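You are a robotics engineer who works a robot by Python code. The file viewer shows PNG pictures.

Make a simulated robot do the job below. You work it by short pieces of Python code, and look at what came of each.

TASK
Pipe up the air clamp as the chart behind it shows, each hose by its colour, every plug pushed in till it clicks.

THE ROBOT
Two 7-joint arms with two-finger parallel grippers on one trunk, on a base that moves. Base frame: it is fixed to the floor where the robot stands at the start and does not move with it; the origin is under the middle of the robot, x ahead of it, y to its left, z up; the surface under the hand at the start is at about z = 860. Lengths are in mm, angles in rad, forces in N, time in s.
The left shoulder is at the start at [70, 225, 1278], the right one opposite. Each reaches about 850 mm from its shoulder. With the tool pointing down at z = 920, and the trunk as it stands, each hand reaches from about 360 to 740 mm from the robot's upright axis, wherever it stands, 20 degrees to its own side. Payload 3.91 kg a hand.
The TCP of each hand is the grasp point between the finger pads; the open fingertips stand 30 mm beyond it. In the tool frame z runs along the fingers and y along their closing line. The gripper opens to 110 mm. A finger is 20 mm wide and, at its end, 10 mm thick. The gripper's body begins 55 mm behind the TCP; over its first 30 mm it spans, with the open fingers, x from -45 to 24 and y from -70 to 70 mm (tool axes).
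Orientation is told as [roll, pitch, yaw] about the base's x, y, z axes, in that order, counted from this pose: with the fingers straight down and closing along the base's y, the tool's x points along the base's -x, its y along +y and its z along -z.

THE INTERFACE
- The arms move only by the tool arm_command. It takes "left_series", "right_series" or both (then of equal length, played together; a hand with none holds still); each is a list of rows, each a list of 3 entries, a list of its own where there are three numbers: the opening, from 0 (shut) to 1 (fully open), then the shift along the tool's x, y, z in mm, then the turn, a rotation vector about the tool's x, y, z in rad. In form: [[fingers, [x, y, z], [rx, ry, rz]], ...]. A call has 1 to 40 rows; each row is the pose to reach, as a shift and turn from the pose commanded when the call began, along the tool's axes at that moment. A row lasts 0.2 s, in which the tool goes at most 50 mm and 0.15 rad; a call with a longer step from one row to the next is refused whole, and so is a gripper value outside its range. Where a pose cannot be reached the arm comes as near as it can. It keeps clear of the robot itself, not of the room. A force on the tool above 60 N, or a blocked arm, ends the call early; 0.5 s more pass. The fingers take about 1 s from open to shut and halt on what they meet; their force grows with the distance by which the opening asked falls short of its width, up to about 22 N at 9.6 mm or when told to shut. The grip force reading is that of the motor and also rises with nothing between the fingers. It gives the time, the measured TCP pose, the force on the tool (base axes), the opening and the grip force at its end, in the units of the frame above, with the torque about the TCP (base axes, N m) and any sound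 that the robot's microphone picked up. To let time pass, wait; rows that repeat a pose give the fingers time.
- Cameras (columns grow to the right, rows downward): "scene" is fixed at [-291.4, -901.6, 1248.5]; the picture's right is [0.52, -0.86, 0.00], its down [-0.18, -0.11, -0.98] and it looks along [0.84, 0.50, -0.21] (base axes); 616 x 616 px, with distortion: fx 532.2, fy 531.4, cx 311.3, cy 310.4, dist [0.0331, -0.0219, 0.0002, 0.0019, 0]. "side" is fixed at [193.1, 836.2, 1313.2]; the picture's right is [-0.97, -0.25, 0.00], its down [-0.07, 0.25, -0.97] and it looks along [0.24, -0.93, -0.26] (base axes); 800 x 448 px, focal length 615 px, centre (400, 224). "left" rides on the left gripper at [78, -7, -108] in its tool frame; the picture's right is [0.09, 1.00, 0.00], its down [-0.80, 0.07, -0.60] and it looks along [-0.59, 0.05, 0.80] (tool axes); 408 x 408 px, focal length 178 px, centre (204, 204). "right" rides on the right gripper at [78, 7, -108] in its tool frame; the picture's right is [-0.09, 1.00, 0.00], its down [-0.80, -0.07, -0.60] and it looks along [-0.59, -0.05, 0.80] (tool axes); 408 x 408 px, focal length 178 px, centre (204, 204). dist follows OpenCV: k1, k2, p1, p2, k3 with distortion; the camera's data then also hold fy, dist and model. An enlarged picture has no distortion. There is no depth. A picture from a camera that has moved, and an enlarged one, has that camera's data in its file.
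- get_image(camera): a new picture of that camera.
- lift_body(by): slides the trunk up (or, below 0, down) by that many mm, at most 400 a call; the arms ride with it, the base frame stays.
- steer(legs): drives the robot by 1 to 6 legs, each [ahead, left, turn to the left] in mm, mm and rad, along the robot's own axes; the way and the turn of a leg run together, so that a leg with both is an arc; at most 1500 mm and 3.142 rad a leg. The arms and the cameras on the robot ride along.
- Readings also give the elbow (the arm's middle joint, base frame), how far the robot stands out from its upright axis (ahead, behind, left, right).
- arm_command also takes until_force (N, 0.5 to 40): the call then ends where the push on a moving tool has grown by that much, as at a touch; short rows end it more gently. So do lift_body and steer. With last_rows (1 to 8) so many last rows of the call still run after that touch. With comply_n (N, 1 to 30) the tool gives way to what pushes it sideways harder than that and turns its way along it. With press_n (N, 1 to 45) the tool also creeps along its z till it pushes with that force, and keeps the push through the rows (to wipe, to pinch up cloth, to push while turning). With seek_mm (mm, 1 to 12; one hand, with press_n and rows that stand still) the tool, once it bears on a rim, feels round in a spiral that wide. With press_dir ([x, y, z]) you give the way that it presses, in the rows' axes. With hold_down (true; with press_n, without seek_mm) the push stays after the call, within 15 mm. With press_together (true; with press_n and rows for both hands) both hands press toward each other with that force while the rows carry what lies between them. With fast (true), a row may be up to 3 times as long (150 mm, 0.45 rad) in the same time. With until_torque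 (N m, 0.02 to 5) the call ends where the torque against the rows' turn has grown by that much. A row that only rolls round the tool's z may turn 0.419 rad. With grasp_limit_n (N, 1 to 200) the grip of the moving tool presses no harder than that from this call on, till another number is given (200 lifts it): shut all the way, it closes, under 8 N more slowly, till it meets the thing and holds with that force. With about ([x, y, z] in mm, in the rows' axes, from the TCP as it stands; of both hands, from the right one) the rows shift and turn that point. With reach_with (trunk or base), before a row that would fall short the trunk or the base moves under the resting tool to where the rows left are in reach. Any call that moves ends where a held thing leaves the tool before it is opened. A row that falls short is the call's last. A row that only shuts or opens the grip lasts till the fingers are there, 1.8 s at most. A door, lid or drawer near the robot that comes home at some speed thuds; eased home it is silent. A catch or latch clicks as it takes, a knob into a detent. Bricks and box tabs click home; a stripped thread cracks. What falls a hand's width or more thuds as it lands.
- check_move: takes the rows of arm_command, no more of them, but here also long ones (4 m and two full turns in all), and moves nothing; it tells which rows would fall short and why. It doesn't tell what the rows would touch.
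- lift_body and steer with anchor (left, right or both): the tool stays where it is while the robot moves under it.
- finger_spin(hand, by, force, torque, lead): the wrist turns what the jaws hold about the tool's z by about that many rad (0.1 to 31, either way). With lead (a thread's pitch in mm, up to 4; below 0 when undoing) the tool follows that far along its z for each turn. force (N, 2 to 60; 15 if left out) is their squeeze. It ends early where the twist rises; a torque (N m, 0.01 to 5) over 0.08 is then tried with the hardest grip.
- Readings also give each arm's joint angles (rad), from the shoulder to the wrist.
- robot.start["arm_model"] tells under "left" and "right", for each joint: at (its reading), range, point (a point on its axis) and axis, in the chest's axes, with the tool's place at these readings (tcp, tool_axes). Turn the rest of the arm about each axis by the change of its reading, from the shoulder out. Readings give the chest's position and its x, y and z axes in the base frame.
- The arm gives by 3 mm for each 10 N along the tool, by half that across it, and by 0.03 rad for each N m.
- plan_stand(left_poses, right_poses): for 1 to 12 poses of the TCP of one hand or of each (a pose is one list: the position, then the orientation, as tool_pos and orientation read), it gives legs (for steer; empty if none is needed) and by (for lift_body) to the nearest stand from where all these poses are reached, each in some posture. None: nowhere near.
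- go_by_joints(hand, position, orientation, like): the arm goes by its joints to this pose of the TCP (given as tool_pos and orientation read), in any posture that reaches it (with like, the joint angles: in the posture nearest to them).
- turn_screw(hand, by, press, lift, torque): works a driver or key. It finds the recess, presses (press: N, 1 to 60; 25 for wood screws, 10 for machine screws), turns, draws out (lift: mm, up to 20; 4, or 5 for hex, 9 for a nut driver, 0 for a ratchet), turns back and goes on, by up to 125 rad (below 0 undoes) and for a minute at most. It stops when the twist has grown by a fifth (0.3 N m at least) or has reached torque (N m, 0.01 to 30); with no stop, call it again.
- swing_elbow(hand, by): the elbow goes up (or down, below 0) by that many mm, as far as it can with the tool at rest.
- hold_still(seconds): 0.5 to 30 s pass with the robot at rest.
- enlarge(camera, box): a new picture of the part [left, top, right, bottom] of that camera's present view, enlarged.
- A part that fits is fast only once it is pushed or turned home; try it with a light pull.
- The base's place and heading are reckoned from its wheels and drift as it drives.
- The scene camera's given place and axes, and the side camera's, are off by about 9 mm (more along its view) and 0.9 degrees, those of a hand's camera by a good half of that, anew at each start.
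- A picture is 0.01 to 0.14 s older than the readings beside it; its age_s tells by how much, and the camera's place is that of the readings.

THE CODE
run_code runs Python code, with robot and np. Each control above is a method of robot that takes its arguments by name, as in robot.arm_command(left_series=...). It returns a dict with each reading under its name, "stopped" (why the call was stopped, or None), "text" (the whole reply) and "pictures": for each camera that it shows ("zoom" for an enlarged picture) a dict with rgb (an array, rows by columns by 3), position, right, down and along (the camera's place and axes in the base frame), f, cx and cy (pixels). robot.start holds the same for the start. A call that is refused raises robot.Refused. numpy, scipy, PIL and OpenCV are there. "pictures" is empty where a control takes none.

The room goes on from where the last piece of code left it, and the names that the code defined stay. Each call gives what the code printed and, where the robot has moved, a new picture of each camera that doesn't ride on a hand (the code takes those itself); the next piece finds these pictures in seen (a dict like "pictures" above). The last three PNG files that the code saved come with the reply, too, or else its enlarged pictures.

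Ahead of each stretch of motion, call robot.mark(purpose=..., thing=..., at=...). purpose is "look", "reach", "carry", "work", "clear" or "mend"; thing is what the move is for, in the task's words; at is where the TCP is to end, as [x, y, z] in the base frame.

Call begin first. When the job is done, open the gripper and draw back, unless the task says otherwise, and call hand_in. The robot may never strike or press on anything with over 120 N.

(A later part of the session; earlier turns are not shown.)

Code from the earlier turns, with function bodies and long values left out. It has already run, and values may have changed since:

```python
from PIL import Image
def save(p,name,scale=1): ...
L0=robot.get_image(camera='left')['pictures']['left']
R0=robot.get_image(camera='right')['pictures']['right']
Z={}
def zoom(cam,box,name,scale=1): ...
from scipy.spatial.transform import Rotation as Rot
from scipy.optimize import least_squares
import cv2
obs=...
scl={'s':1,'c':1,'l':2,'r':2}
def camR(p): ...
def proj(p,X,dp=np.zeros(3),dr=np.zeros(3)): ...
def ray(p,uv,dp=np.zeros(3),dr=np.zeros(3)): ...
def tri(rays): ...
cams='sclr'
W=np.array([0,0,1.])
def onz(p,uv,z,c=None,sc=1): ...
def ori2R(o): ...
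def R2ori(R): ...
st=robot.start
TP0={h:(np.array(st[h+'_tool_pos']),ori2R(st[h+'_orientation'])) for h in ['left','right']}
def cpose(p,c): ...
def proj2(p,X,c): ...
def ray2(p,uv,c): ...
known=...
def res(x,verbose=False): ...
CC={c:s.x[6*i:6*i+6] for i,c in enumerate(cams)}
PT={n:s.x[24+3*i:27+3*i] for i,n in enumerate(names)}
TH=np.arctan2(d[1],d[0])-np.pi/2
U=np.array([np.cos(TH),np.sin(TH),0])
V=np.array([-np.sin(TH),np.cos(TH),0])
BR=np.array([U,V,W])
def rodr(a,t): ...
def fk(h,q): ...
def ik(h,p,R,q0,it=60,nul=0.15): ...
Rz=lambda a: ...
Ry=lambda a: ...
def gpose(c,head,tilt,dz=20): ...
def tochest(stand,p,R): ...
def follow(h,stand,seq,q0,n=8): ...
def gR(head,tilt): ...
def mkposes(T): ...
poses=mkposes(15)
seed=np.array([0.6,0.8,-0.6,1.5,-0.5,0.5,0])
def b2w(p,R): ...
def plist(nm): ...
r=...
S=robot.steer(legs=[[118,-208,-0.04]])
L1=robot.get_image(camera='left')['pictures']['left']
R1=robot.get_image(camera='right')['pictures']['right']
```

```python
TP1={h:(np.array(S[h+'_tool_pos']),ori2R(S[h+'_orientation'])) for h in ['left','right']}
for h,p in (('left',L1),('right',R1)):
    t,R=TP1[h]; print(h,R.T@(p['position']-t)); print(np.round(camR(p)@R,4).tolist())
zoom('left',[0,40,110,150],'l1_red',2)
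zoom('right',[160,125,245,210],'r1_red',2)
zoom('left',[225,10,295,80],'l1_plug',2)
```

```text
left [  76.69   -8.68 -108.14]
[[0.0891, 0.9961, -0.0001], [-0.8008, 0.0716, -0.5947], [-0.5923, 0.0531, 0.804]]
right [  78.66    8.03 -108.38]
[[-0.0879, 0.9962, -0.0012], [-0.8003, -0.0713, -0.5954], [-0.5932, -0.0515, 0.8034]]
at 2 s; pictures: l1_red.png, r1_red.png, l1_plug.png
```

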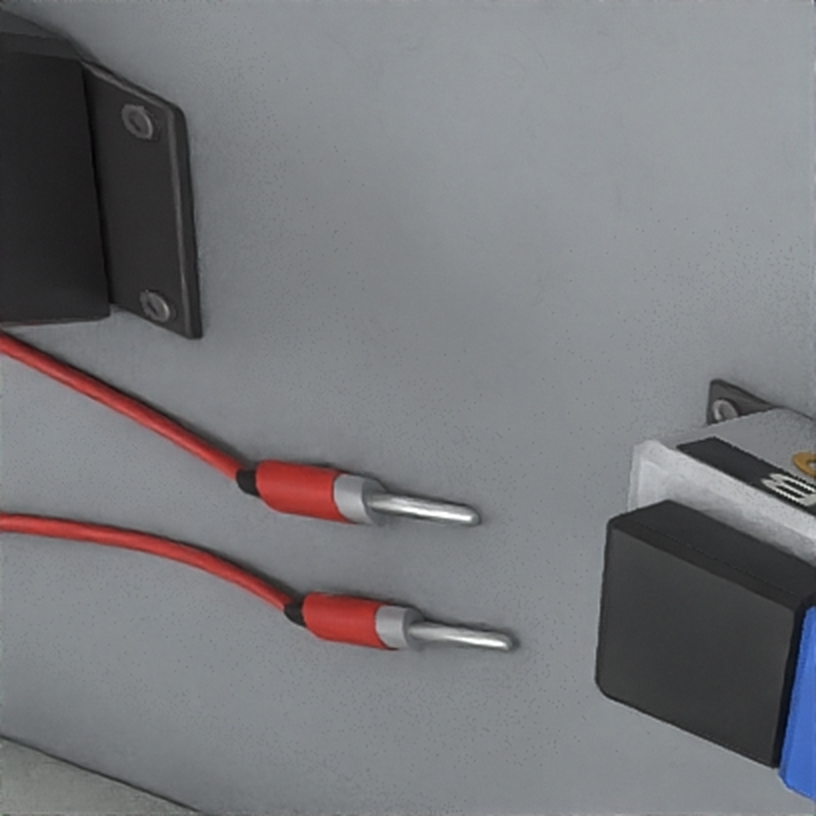

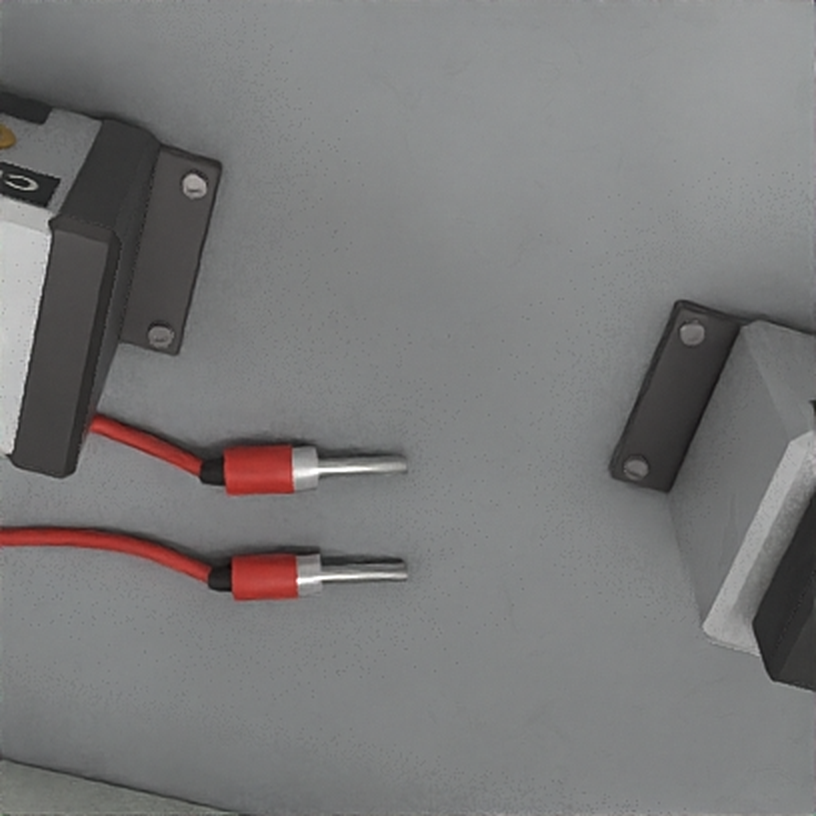

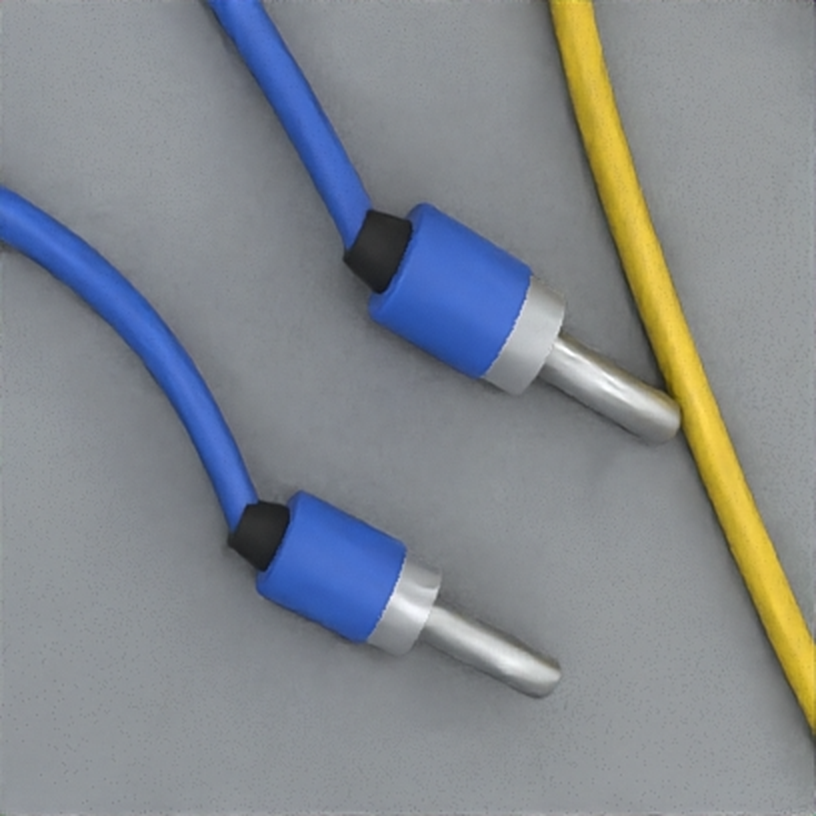

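```python
zoom('left',[85,75,200,190],'l1_val',2)
zoom('scene',[340,90,470,220],'c1_gripR',1.5)
zoom('side',[295,30,475,130],'s1_grip',1.5)
```

```text
at 2 s; pictures: l1_val.png, c1_gripR.png, s1_grip.png
```

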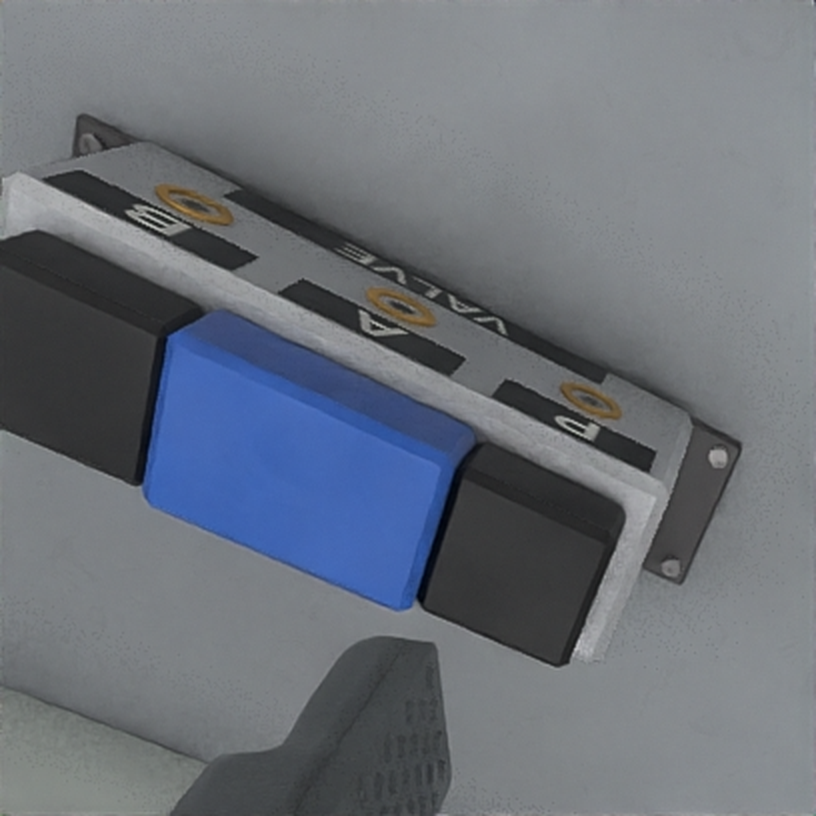

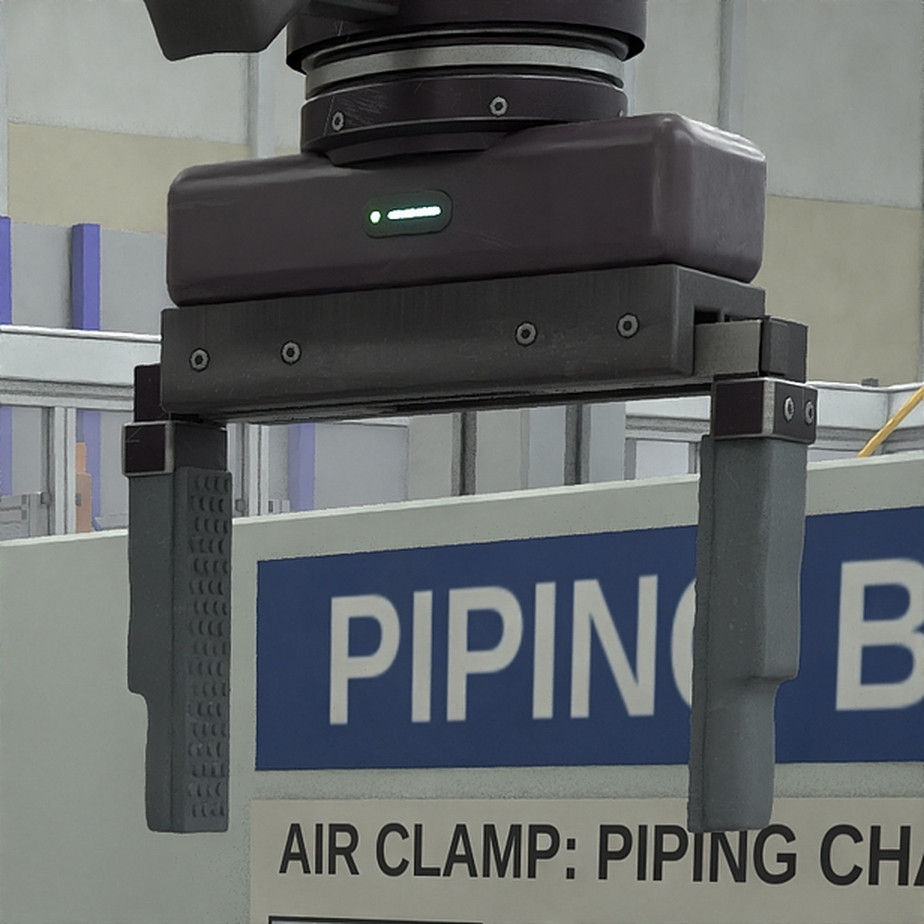

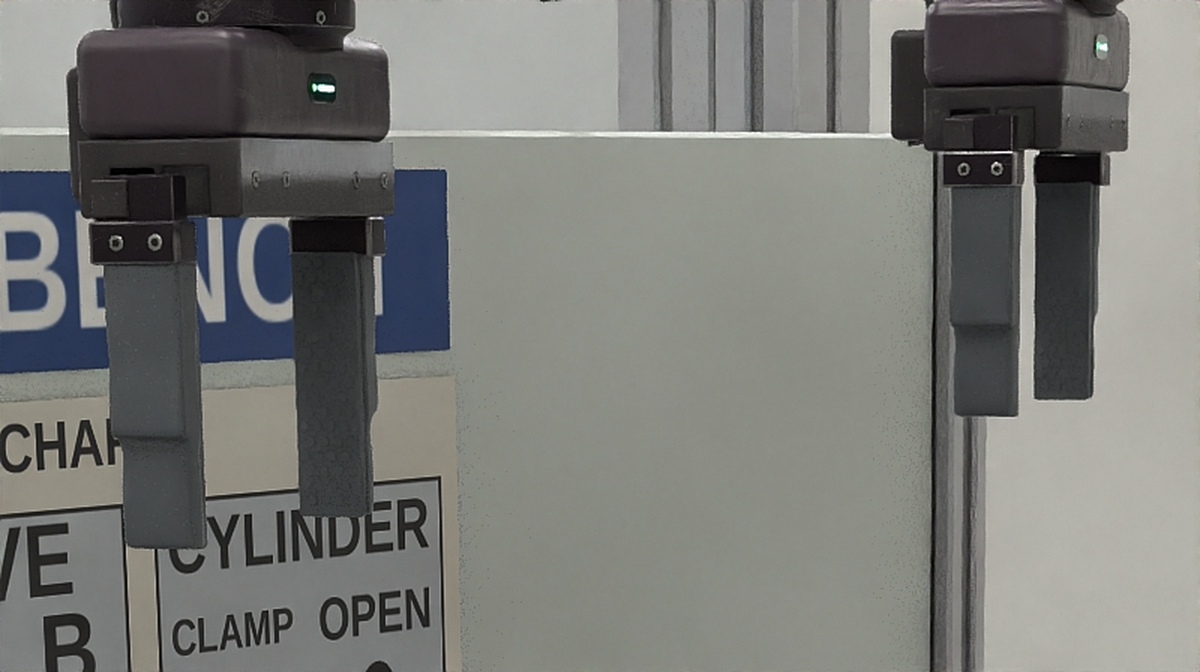

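```python
OBS=[] # (image, scale, epoch, {name:uv})
for im in obs: OBS.append((im,scl[im[0]],0,obs[im]))
Z['l1']=L1;Z['r1']=R1
OBS+=[('l1_red',2,1,dict(cs_fl=(136,119),cs_bl=(153,304),vs_fr=(724,409),r1t=(481,517),r1b=(238,478),r2t=(517,643),r2b=(286,611))),
('r1_red',2,1,dict(cs_fl=(194,186),cs_bl=(160,338),vs_fr=(692,334),vs_br=(636,468),r1t=(408,465),r1b=(201,471),r2t=(409,570),r2b=(209,578))),
('l1_plug',2,1,dict(b1t=(554,686),b1b=(238,520),b2t=(674,428),b2b=(358,234))),
('l1_val',2,1,dict(P=(591,401),A=(402,307),B=(194,205),vs_fr=(89,143),vs_fl=(719,457),vs_bl=(671,568))),
('c_red',1,0,dict(r1t=(141,344),r2t=(285,241))),('s_red',1,0,dict(r1b=(350,271))),
('r1',2,1,dict(y1t=(741,92),y2t=(778,44)))]
KN=[(im,sc,0,TP0[h],lst) for im,sc,h,lst in known]
KN+=[('c1_gripR',1.5,1,TP1['right'],[((10,-55,30),(688,832)),((-10,-65,30),(772,829)),((10,65,30),(147,832)),((-10,55,30),(228,831))]),
('s1_grip',1.5,1,TP1['left'],[((-10,65,30),(127,548)),((10,55,30),(207,547)),((-10,-55,30),(301,516)),((10,-65,30),(373,515))]),
('s1_grip',1.5,1,TP1['right'],[((-10,65,30),(955,416)),((10,55,30),(1018,415)),((-10,-55,30),(1033,399)),((10,-65,30),(1093,398))])]
PORTS=['OUT','P','A','B','CLAMP','OPEN']
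EP=np.zeros(3)
def ba(verbose=True):
    global CC,PT,TH,U,V,BR,EP,PB
    nms=sorted({n for o in OBS for n in o[3]})
    for n in nms:
        if n not in PT: PT[n]=tri([ray2(Z[im],np.array(d[n])/sc,CC[im[0]]) for im,sc,ep,d in OBS if n in d])
    keys=sorted({tuple(Z[o[0]]['position']) for o in OBS if o[0][0] in 'lr'})
    nk=len(keys);b=27+6*nk
    def res(x,vb=False):
        r=[];C={c:x[6*i:6*i+6] for i,c in enumerate(cams)};e0=x[24:27];Re=Rz(e0[2])
        P={n:x[b+3*i:b+3+3*i] for i,n in enumerate(nms)}
        for im,sc,ep,d in OBS:
            X=np.array([P[n] for n in d]);c=C[im[0]]
            if im[0] in 'lr':
                k=keys.index(tuple(Z[im]['position']));c=c+x[27+6*k:33+6*k]
                if ep==0: X=(X-[e0[0],e0[1],0])@Re
            mm=np.linalg.norm(X-Z[im]['position'],axis=1)/Z[im]['f']/sc
            sg=np.array([np.hypot(1.2,(0.15 if n in PORTS else 0.4 if '_' in n else 0.8)/m_) for n,m_ in zip(d,mm)])
            e=(np.atleast_2d(proj2(Z[im],X,c))*sc-np.array(list(d.values())))/sg[:,None]
            if vb:
                for n,ee in zip(d,e):
                    if np.abs(ee).max()>2.5: print('outlier',im,n,ee)
            r+=list(e.ravel())
        for im,sc,ep,(t,R),lst in KN:
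            X=np.array([t+R@np.array(q) for q,uv in lst])
            if ep==0 and im[0] in 'sc': X=X@Re.T+[e0[0],e0[1],0]
            mm=np.linalg.norm(X-Z[im]['position'],axis=1)/Z[im]['f']/sc
            e=(np.atleast_2d(proj2(Z[im],X,C[im[0]]))*sc-np.array([uv for q,uv in lst]))*mm[:,None]
            if vb: print(im,e.mean(0))
            r+=list(e.ravel()/1.5)
        zs=np.array([P[n][2] for n in PORTS]); r+=list((zs-zs.mean())/0.3)
        for c in cams:
            k=1 if c in 'sc' else 0.55
            r+=list(C[c][:3]/(7*k))+list(C[c][3:]/(0.01*k))
        r+=list(e0/[8,8,0.015])
        for k in range(nk): r+=list(x[27+6*k:33+6*k]/[.5,.5,.5,.001,.001,.001])
        return np.array(r)
    x0=np.concatenate([CC[c] for c in cams]+[EP,np.zeros(6*nk)]+[PT[n] for n in nms])
    s=least_squares(res,x0,loss='soft_l1',f_scale=2,x_scale='jac',max_nfev=25)
    CC={c:s.x[6*i:6*i+6] for i,c in enumerate(cams)};EP=s.x[24:27]
    PT.update({n:s.x[b+3*i:b+3+3*i] for i,n in enumerate(nms)})
    pp=np.array([PT[n] for n in PORTS]);d=np.linalg.svd(pp-pp.mean(0))[2][0]; d*=np.sign(d[1])
    TH=np.arctan2(d[1],d[0])-np.pi/2
    U=np.array([np.cos(TH),np.sin(TH),0]);V=np.array([-np.sin(TH),np.cos(TH),0]);BR=np.array([U,V,W])
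    PB={n:BR@PT[n] for n in PT}
    if verbose:
        res(s.x,True)
        for c in cams: print(c,CC[c][:3],np.degrees(CC[c][3:]))
        print('epoch',EP[:2],np.degrees(EP[2]),'TH',np.degrees(TH),'rms',np.sqrt(np.mean(s.fun**2)))
ba()
for n in PB: print(n,PB[n])
for n in ['b1','b2','y1','y2','r1','r2']:
    d=PB[n+'t']-PB[n+'b'];print(n,np.linalg.norm(d),np.degrees(np.arctan2(d[1],d[0])))
```

```text
l_fing [ 0.09 -0.43]
r_fing [ 0.18 -0.05]
c_gripR [-0.38 -0.47]
s_gripR [ 0.19 -0.01]
c_gripL [0.12 0.15]
s_grip [-0.45  0.29]
c1_gripR [ 0.86 -0.21]
s1_grip [ 0.25 -0.63]
s1_grip [0.21 0.17]
s [-1.42 -0.77  9.37] [ 0.28 -0.06 -0.35]
c [-0.39  1.03 -9.12] [-0.19  0.9  -1.01]
l [-4.9   0.17 -1.09] [ 0.33  0.08 -0.16]
r [ 1.31  1.26 -2.11] [-0.49 -0.7  -0.07]
epoch [3.17 1.51] -0.1776123740953448 TH -24.47208439282859 rms 0.5107636668105703
A [ 737.27 -122.08  908.46]
B [ 737.25 -187.23  908.36]
CLAMP [ 737.18 -452.15  908.46]
OPEN [ 737.35 -552.32  908.47]
OUT [737.29 227.8  908.37]
P [737.26 -57.31 908.44]
b1b [530.11  33.22 868.23]
b1t [522.67 100.06 866.36]
b2b [490.53  29.55 869.88]
b2t [483.88  96.13 864.34]
cs_bl [ 796.76 -393.88  866.53]
cs_fl [ 748.   -393.78  866.77]
cs_fr [ 747.28 -610.83  866.96]
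rs_br [796.87 169.24 866.41]
rs_fl [748.16 286.39 866.58]
rs_fr [748.47 169.36 866.45]
vs_bl [796.55  -8.47 866.3 ]
vs_br [ 796.14 -235.51  866.82]
vs_fl [747.65  -8.68 867.03]
vs_fr [ 747.65 -235.65  866.91]
y1b [428.47  19.31 868.82]
y1t [419.33 -47.07 865.55]
y2b [388.74  24.71 868.  ]
y2t [380.09 -41.62 867.43]
cs_br [ 413.56 -797.15 1077.98]
r1b [ 836.95 -372.21  868.32]
r1t [ 818.24 -306.13  861.8 ]
r2b [ 875.49 -359.89  869.04]
r2t [ 856.6  -293.99  861.52]
rs_bl [  55.33  709.7  1210.  ]
b1 67.2827512234115 96.35879847224405
b2 67.14334825867896 95.7030900379858
y1 67.08235440185184 -97.83610141102295
y2 66.90116136494407 -97.4307238967962
r1 68.9923298179486 105.80390666526617
r2 68.97240772209226 105.99697164918203
at 2 s; pictures: none, as the robot has not moved
```

```python
from scipy.interpolate import PchipInterpolator, CubicSpline
def cur(h):
    return BR@np.array(S[h+'_tool_pos']),BR@ori2R(S[h+'_orientation'])
def gR3(head,tilt,roll=0): return Rz(np.radians(head))@rodr([1,0,0],np.radians(roll))@Ry(-np.radians(tilt))@np.diag([1.,-1,-1])
def htr(R):
    a=Rot.from_matrix(R@np.diag([1.,-1,-1])).as_euler('ZXY',degrees=True); return np.array([a[0],-a[2],a[1]])
GRIP={'left':110.,'right':110.}
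def state(h,near=None):
    p,R=cur(h);a=htr(R)
    if near is not None: a[0]+=360*np.round((near-a[0])/360)
    return np.r_[p,a,GRIP[h]]
def mkrows(w0,wps,v=40,w=0.135,nmin=3,ease=2.5,blend=True):
    """w=[u,v,z,head,tilt,roll,opening]; smooth path through waypoints, rows relative to w0"""
    Wp=np.array([w0]+[list(x) for x in wps],float)
    def cost(A): 
        d=np.diff(A,axis=0); return np.maximum(np.linalg.norm(d[:,:3],axis=1)/v,np.radians(np.linalg.norm(d[:,3:6],axis=1))/w)+1e-6
    s=np.r_[0,np.cumsum(cost(Wp))]
    f=PchipInterpolator(s,Wp,axis=0)
    ss=np.linspace(0,s[-1],600);A=f(ss);c=np.r_[0,np.cumsum(cost(A))]
    n=max(nmin,int(np.ceil(c[-1]+ease)))
    tt=np.arange(n)+0.5; vel=np.minimum(1,np.minimum(tt,n-tt)/ease); pr=np.cumsum(vel)/vel.sum()*c[-1]
    P=f(np.interp(pr,c,ss))
    p0=Wp[0,:3];Rr=gR3(*Wp[0,3:6]);rows=[];prev=np.zeros(3)
    for x in P:
        rv=Rot.from_matrix(Rr.T@gR3(*x[3:6])).as_rotvec()
        rows.append([float(np.clip(x[6]/110,0,1)),[float(k) for k in Rr.T@(x[:3]-p0)],[float(k) for k in rv]])
    return rows
def brief(h):
    w=state(h)
    print(h,'t',S['time'],'pos',w[:3],'htr',w[3:6],'F',BR@np.array(S[h+'_contact_force']),'T',BR@np.array(S[h+'_ft_torque']),'w',S[h+'_grip_width'],'gf',S[h+'_gripper_force'],'q',S[h+'_joint angles'],'stopped',S['stopped'])
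    std=('time','left_','right_','trunk travel','robot x','stands out','chest ')
    for l in S['text'].split('\n'):
        if not l.startswith(std): print('   >>',l)
def run(h,rows,**kw):
    global S
    S=robot.arm_command(**{h+'_series':rows},**kw); GRIP[h]=rows[-1][0]*110; brief(h); return S
def mark(purpose,thing,w): robot.mark(purpose=purpose,thing=thing,at=[float(round(k,1)) for k in BR.T@np.array(w[:3])])
TZ=858.4
def graspw(n,tilt,op,clear=1.5):
    d=PB[n+'t']-PB[n+'b'];d/=np.linalg.norm(d);c=PB[n+'b']+d*19.5;c[2]=TZ+10
    hd=np.degrees(np.arctan2(d[1],d[0]));t=np.radians(tilt)
    z=TZ+clear+30*np.cos(t)+10*abs(np.sin(t));dz=(z-c[2])/np.cos(t)
    return np.r_[c-dz*gR3(hd,tilt)[:,2],hd,tilt,0,op]
g=graspw('b1',10,31);print(g)
w0=state('left',-158);print(w0)
pre=g+[0,0,55,0,0,0,0]
rows=mkrows(w0,[pre],w=0.14);print(len(rows))
print(robot.check_move(left_series=rows)['text'])
```

```text
[528.4   48.6  891.18  96.36  10.     0.    31.  ]
[ 662.85    7.24 1245.9  -158.16    0.23   -0.29  110.  ]
35
left hand would fall short: row 25, 26, 27, 28, 29, 30, 31, 32, 33, 34, 35 (row 25: joint 3, 7 at its end (1 is at the shoulder); short by 5.0 mm and 2.775 rad; another posture of the arm reaches the last pose; with reach_with the robot looks for a place from which the rows are in reach)
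at 2 s; pictures: scene, side
```

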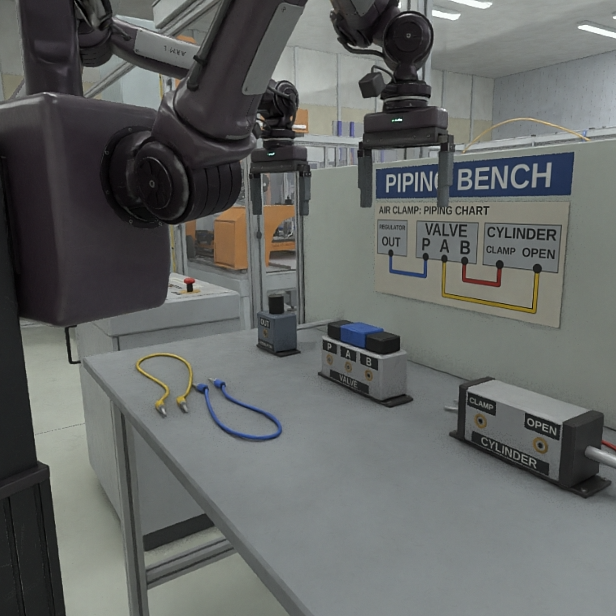

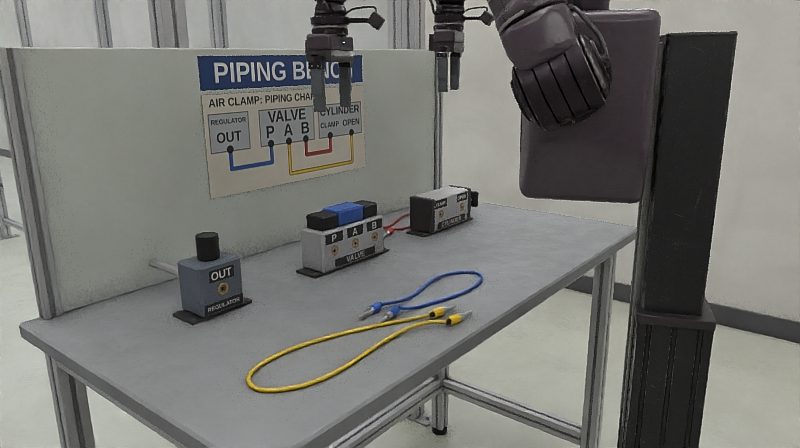

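```python
_mk=mkrows
def mkrows(*a,**k):
    rows=_mk(*a,**k);prev=np.zeros(3)
    for r in rows:
        rv=np.array(r[2]);n=np.linalg.norm(rv)
        if n>1:
            alt=rv*(n-2*np.pi)/n
            if np.linalg.norm(alt-prev)<np.linalg.norm(rv-prev): rv=alt
        r[2]=[float(x) for x in rv];prev=rv
    return rows
rows=mkrows(w0,[pre],w=0.14);print(len(rows))
print(robot.check_move(left_series=rows)['text'])
```

```text
35
every row is in reach
at 2 s; pictures: scene, side
```

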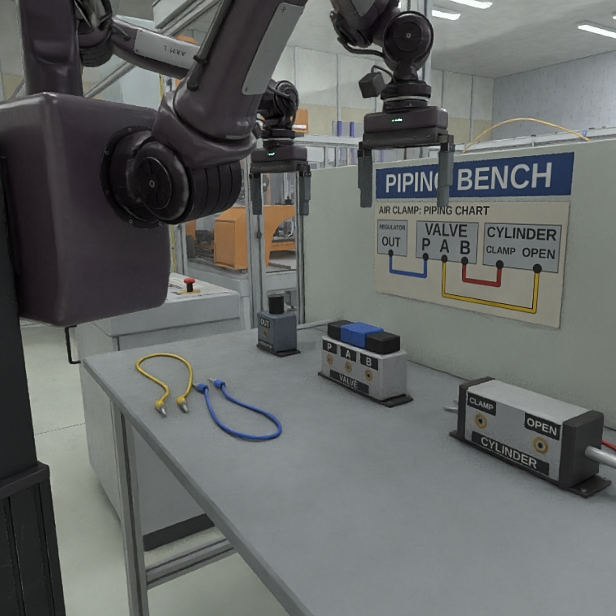

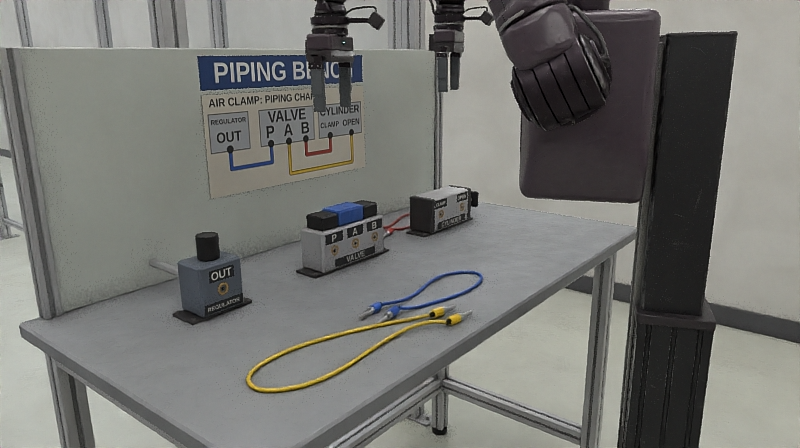

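```python
pre=g+[0,0,38,0,0,0,0]
rows=mkrows(w0,[pre],w=0.145)
mark('reach','blue hose plug',pre)
run('left',rows);print(pre)
def zoomat(cam,Xb,mm,name,scale=None,minpx=None):
    base=robot.get_image(camera=cam)['pictures'][cam] if cam in('left','right') else robot.start['pictures'][cam]
    c=CC[{'side':'s','scene':'c','left':'l','right':'r'}[cam]]
    X=BR.T@np.array(Xb,float);uv=proj2(base,X,c);dep=(X-base['position'])@base['along']
    hh=mm*base['f']/dep/2;H,Wd=base['rgb'].shape[:2];hw=hh*Wd/H
    uv=np.clip(uv,[hw,hh],[Wd-hw,H-hh])
    box=[int(max(0,uv[0]-hw)),int(max(0,uv[1]-hh)),int(min(Wd,uv[0]+hw)),int(min(H,uv[1]+hh))]
    sc=scale or {'side':1.5,'scene':1.5}.get(cam,2)
    p=zoom(cam,box,name,sc);p['sc']=sc;return p
PROF=[(-19.5,4),(-11.5,6.5),(-11.5,10),(11.5,10),(11.5,9),(19.5,9),(19.5,3.6),(47,3.6),(49,2)]
def overlay(name,c,d,extra=[],col=(0,255,0)):
    p=Z[name];sc=p['sc'];im=np.array(Image.open(name+'.png')).copy();cc=CC[name[0]]
    d=np.array(d,float)/np.linalg.norm(d);o=BR@cpose(p,cc)[0];n=np.cross(d,c-o);n/=np.linalg.norm(n)
    pts=[c+d*a+n*r for a,r in PROF]+[c+d*a-n*r for a,r in PROF[::-1]]
    uv=proj2(p,np.array(pts)@BR,cc)*sc
    cv2.polylines(im,[np.round(uv*16).astype(np.int32)],True,col,1,cv2.LINE_AA,4)
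    for X in extra:
        q=proj2(p,BR.T@X,cc)*sc;cv2.drawMarker(im,(int(round(q[0])),int(round(q[1]))),(255,0,255),cv2.MARKER_CROSS,9,1)
    Image.fromarray(im).save(name+'.png')
def tips(h):
    p,R=cur(h);w=S[h+'_grip_width']/2
    return [p+R@np.array([x,y,30]) for x in(-10,10) for y in(-w,w)]
def plug(n):
    d=PB[n+'t']-PB[n+'b'];d/=np.linalg.norm(d);return PB[n+'b']+d*19.5,d
c,d=plug('b1')
zoomat('left',c+d*12,130,'l2');overlay('l2',c,d,tips('left'));overlay('l2',*plug('b2'))
zoomat('side',c+[0,0,20],110,'s2');overlay('s2',c,d,tips('left'))
zoomat('scene',c+[0,0,20],140,'c2');overlay('c2',c,d,tips('left'))
```

```text
left t 10.3 pos [524.23  49.4  929.9 ] htr [96.27  9.91 -0.17] F [0.55 0.47 0.4 ] T [0.02 0.03 0.01] w 32.9 gf 0.1 q [1.796, 0.168, -2.1, 1.897, -1.208, 0.028, 1.407] stopped None
   >> left joints allow a turn about the tool's z of: [4.712, -1.571]
[528.4   48.6  929.18  96.36  10.     0.    31.  ]
at 10 s; pictures: scene, side, l2.png, s2.png, c2.png
```

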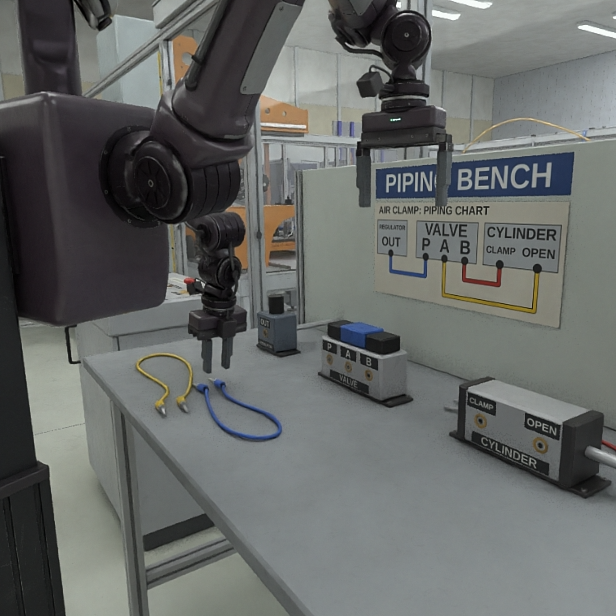

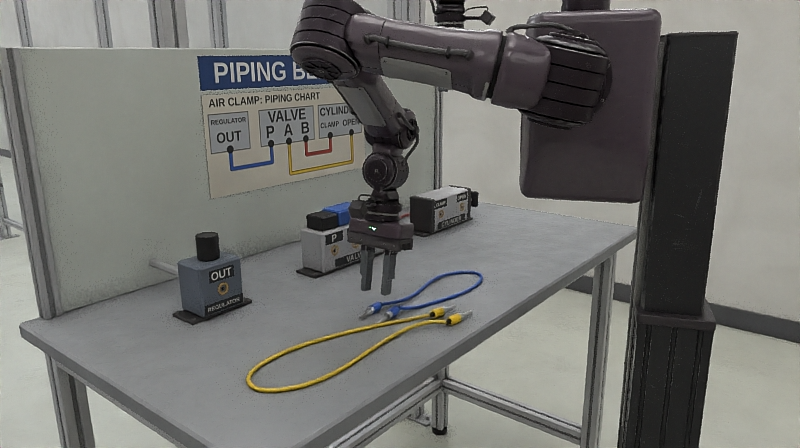

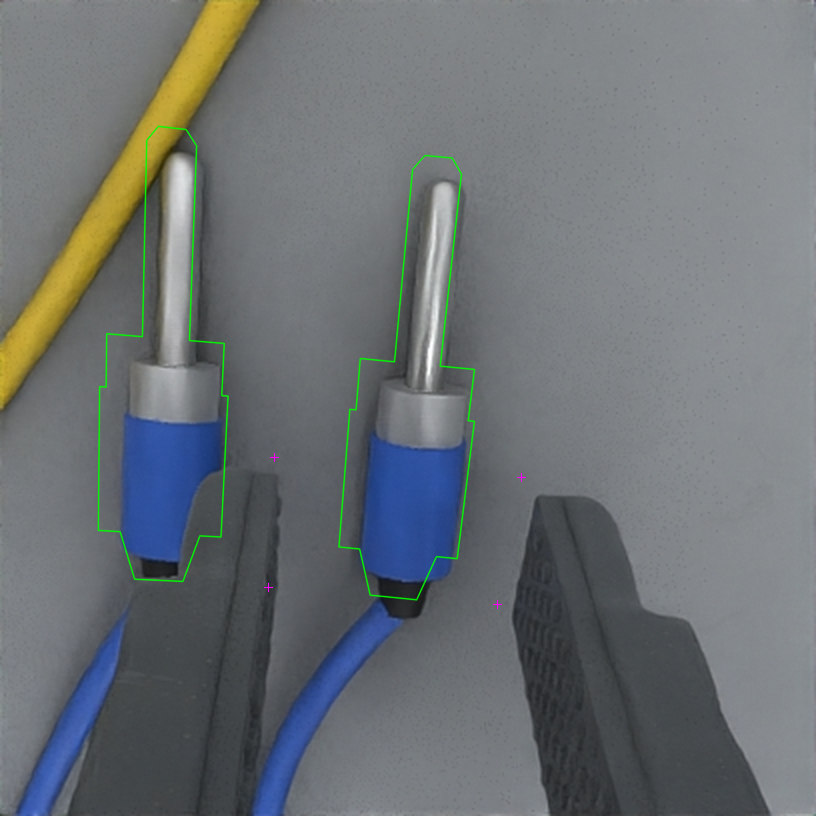

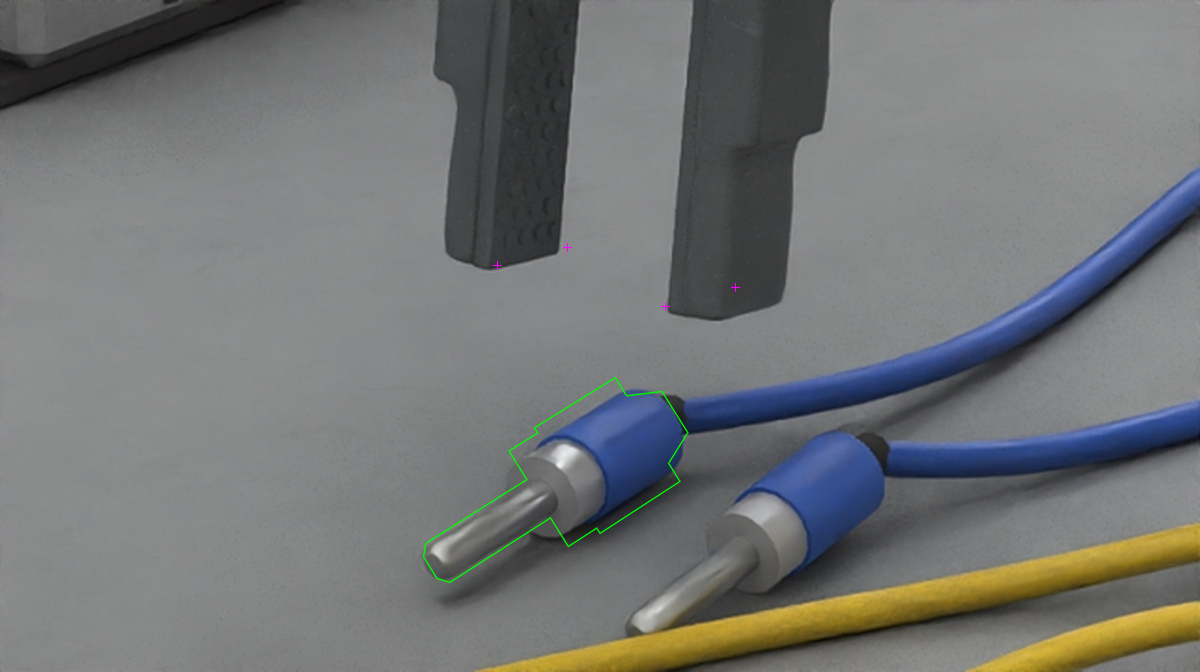

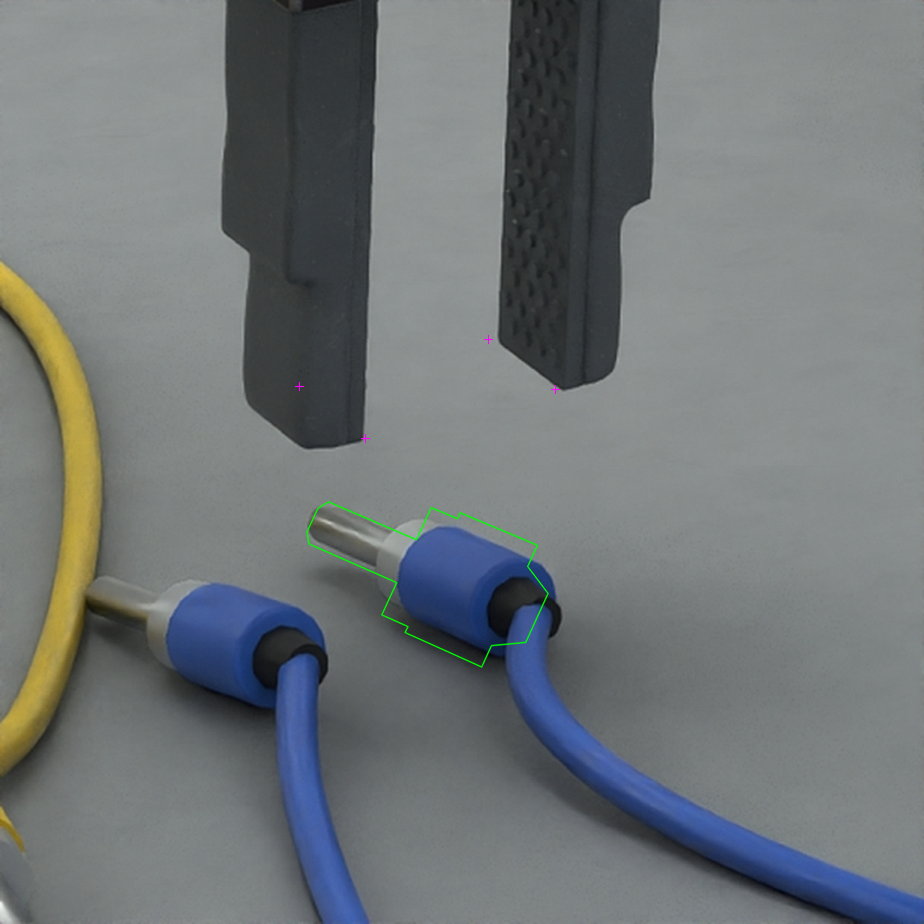

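```python
def camintool(h,p):
    t=np.array(S[h+'_tool_pos']);R=ori2R(S[h+'_orientation'])
    return R.T@(p['position']-t),np.round(camR(p)@R,4)
a,b=camintool('left',Z['l2']);print(a,b.tolist())
print(S['text'])
r=robot.get_image(camera='left');print(r['text']);print(r.keys())
def fkw(h,S):
    t,R,_,_=fk(h,S[h+'_joint angles']);A=np.array(S['chest axes']).T
    return BR@(A@t+S['chest position']),htr(BR@A@R)
print(fkw('left',S),fkw('right',S),cur('right')[0])
print(fkw('left',st),BR@st['left_tool_pos'],fkw('right',st),BR@st['right_tool_pos'])
```

```text
[  75.65   -6.38 -109.43] [[0.089, 0.996, 0.0005], [-0.8015, 0.0718, -0.5936], [-0.5913, 0.0525, 0.8047]]
time: 10.3
left_tool_pos: [497.6, -172.2, 929.9]
left_orientation: [0.003, 0.173, -1.888]
left_contact_force: [0.7, 0.2, 0.4]
left_ft_torque: [0.03, 0.02, 0.01]
left_grip_width: 32.9
left_gripper_force: 0.1
left_joint angles: [1.796, 0.168, -2.1, 1.897, -1.208, 0.028, 1.407]
left_elbow: [487.5, 32.8, 1334.9]
right_tool_pos: [445.3, -599.3, 1264.8]
right_orientation: [0.002, 0.003, -0.045]
right_contact_force: [-0.4, -0.4, 0.1]
right_ft_torque: [-0.02, 0.0, 0.04]
right_grip_width: 110.2
right_gripper_force: 0.0
right_joint angles: [0.175, 2.419, 0.159, 2.009, -1.463, 0.902, 2.054]
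right_elbow: [146.2, -633.3, 1503.5]
left joints allow a turn about the tool's z of: [4.712, -1.571]
trunk travel left (down, up): [-773.0, 167.0]
robot x, y, heading: [114.4, -210.7, -0.045]
stands out: [440.0, 265.0, 325.0, 501.0]
chest position: [117.5, -210.6, 1277.6]
chest axes: [[0.999, -0.0446, -0.0032], [0.0446, 0.999, 0.0014], [0.0031, -0.0015, 1.0]]
taken
dict_keys(['stopped', 'text', 'taken', 'pictures'])
(array([521.75,  49.17, 930.54]), array([96.35,  9.82, -0.34])) (array([ 649.73, -359.75, 1265.97]), array([-158.03,   -0.15,    0.04])) [ 653.56 -361.   1264.8 ]
(array([ 459.7 ,  172.18, 1249.99]), array([-155.62,   -0.16,    0.1 ])) [ 463.19  171.92 1246.7 ] (array([ 469.12, -195.46, 1267.82]), array([-155.52,   -0.13,   -0.04])) [ 471.78 -196.74 1265.  ]
at 10 s; pictures: none, as the robot has not moved
```

```python
def mount(h):
    s=1 if h=='left' else -1
    r=np.array([s*0.0880,0.9961,0]);a=np.array([-0.5926,s*0.0520,0.8038]);M=Rot.from_matrix(np.array([r,np.cross(a,r),a])).as_matrix()
    return np.array([77.6,-s*7.0,-108.4]),M
def fuse(h,t,R,p):
    mp,M=mount(h);Rc=Rot.from_matrix(camR(p).T@M).as_matrix()
    Rf=Rot.from_matrix([R,Rc]).mean().as_matrix();tc=p['position']-Rf@mp
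    return (t+tc)/2,Rf
def setcam(h,p,t,R):
    mp,M=mount(h);p['position']=t+R@mp;p['right'],p['down'],p['along']=M@R.T
TPf0={h:fuse(h,*TP0[h],p) for h,p in(('left',L0),('right',R0))}
TPf1={h:fuse(h,*TP1[h],p) for h,p in(('left',L1),('right',R1))}
hn={'l':'left','r':'right'}
for n,p in Z.items():
    if n[0] in 'lr' and n[1]=='_': setcam(hn[n[0]],p,*TPf0[hn[n[0]]])
    if n[0] in 'lr' and n[1]=='1': setcam(hn[n[0]],p,*TPf1[hn[n[0]]])
KN=[(im,sc,0,TPf0[h],lst) for im,sc,h,lst in known]+[(k[0],k[1],1,TPf1[h],k[4]) for k,h in zip(KN[6:],['right','left','right'])]
FT={}
def curw(h):
    key=(h,S['time'])
    if key not in FT: FT[key]=fuse(h,np.array(S[h+'_tool_pos']),ori2R(S[h+'_orientation']),robot.get_image(camera=h)['pictures'][h])
    return FT[key]
def cur(h):
    t,R=curw(h);return BR@t,BR@R
def zoom(cam,box,name,scale=1):
    p=robot.enlarge(camera=cam,box=box)['pictures']['zoom']
    if cam in('left','right'): setcam(cam,p,*curw(cam))
    p['sc']=scale;Z[name]=p;save(p,name+'.png',scale);return p
setcam('left',Z['l2'],*curw('left'))
w=32.9/2+0.7
KN+=[('l2',2,1,curw('left'),[((10,-w,30),(279,475)),((10,w,30),(536,497)),((-10,w,30),(514,617))]),
('s2',1.5,1,curw('left'),[((10,w,30),(493,269)),((-10,w,30),(559,253)),((10,-w,30),(668,313))]),
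('c2',1.5,1,curw('left'),[((10,w,30),(499,343)),((-10,w,30),(563,390)),((-10,-w,30),(363,441))])]
OBS+=[('l2',2,1,dict(b1t=(445,181),b1b=(402,616),b2t=(181,154))),('s2',1.5,1,dict(b1t=(438,566),b2t=(636,628))),('c2',1.5,1,dict(b1b=(541,618),b2b=(308,665)))]
ba()
for n in ['b1t','b1b','b2t','b2b','P','OUT']: print(n,PB[n])
print(state('left'))
p=Z['l2'];dep=(BR.T@plug('b1')[0]-p['position'])@p['along'];k=dep/p['f']/2;print(k,'body',97*k,'collar',88*k,'pin',31*k)
for uv in [(445,181),(425,386),(418,442),(405,578),(402,616)]:
    o,d=ray2(p,np.array(uv)/2,CC['l']);print(BR@(o+d*(867-o[2])/d[2]))
```

```text
l_fing [0.24 0.15]
r_fing [-0.16  0.05]
c_gripR [-0.13 -0.31]
s_gripR [0.44 0.18]
c_gripL [ 0.2  -0.02]
s_grip [-0.53  0.1 ]
c1_gripR [ 0.27 -0.  ]
s1_grip [-0.31 -0.38]
s1_grip [0.42 0.34]
l2 [ 0.11 -0.09]
s2 [ 0.26 -0.4 ]
c2 [-0.21  0.03]
s [-2.76 -2.23 12.42] [ 0.31 -0.14 -0.32]
c [-1.06  0.37 -8.06] [-0.18  0.86 -1.05]
l [-5.84  0.06 -1.19] [ 0.32  0.13 -0.17]
r [ 1.21  1.66 -2.11] [-0.54 -0.7  -0.09]
epoch [3.5  1.46] -0.2241896411554768 TH -24.52001793808176 rms 0.49021342448745425
b1t [522.67  99.57 867.31]
b1b [530.3   32.69 869.28]
b2t [484.13  95.65 865.69]
b2b [490.84  29.18 871.1 ]
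P [736.92 -57.48 909.18]
OUT [736.86 227.   909.12]
[524.62  48.88 930.22  96.35   9.95  -0.16  31.  ]
0.1630779023273668 body 15.818556525754579 collar 14.350855404808279 pin 5.0554149721483705
[522.62  99.49 867.  ]
[526.23  70.04 867.  ]
[527.08  61.12 867.  ]
[529.96  37.84 867.  ]
[530.94  30.88 867.  ]
at 10 s; pictures: none, as the robot has not moved
```

```python
PROF=[(-19,3.5),(-12,5),(-12,8),(12,8),(12,7.2),(20,7.2),(20,2.5),(48.5,2.5),(50,1.3)]
TZ=859.7
def graspc(c,hd,tilt,op,clear=1.2):
    c=np.array([c[0],c[1],TZ+8.]);t=np.radians(tilt)
    z=TZ+clear+30*np.cos(t)+10*abs(np.sin(t));dz=(z-c[2])/np.cos(t)
    return np.r_[c-dz*gR3(hd,tilt)[:,2],hd,tilt,0,op]
g=graspc([528.5,49.6],96.6,8,31);print(g)
mark('reach','blue hose plug',g)
run('left',mkrows(state('left'),[g],v=12,ease=1.5),until_force=5)
if S['stopped'] is None:
    run('left',[[0,[0,0,0],[0,0,0]]])
c,d=plug('b1')
zoomat('left',c+d*12,110,'l3');overlay('l3',c,d,tips('left'))
zoomat('side',c+[0,0,10],110,'s3');overlay('s3',c,d,tips('left'))
zoomat('scene',c+[0,0,10],140,'c3');overlay('c3',c,d,tips('left'))
```

```text
[528.89  46.21 892.    96.6    8.     0.    31.  ]
left t 12.3 pos [529.58  47.1  891.5 ] htr [96.39  7.96 -0.01] F [2.06 0.06 0.1 ] T [ 0.02 -0.04 -0.02] w 32.9 gf 0.1 q [1.707, 0.157, -2.145, 1.822, -1.136, -0.031, 1.356] stopped None
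   >> left joints allow a turn about the tool's z of: [4.538, -1.745]
left t 13.1 pos [529.94  45.97 891.77] htr [96.38  8.    0.09] F [ 0.46 -0.78 -0.4 ] T [-0.01 -0.02  0.03] w 14.5 gf 22.6 q [1.709, 0.155, -2.145, 1.822, -1.138, -0.03, 1.358] stopped None
   >> left joints allow a turn about the tool's z of: [4.538, -1.745]
at 13 s; pictures: scene, side, l3.png, s3.png, c3.png
```

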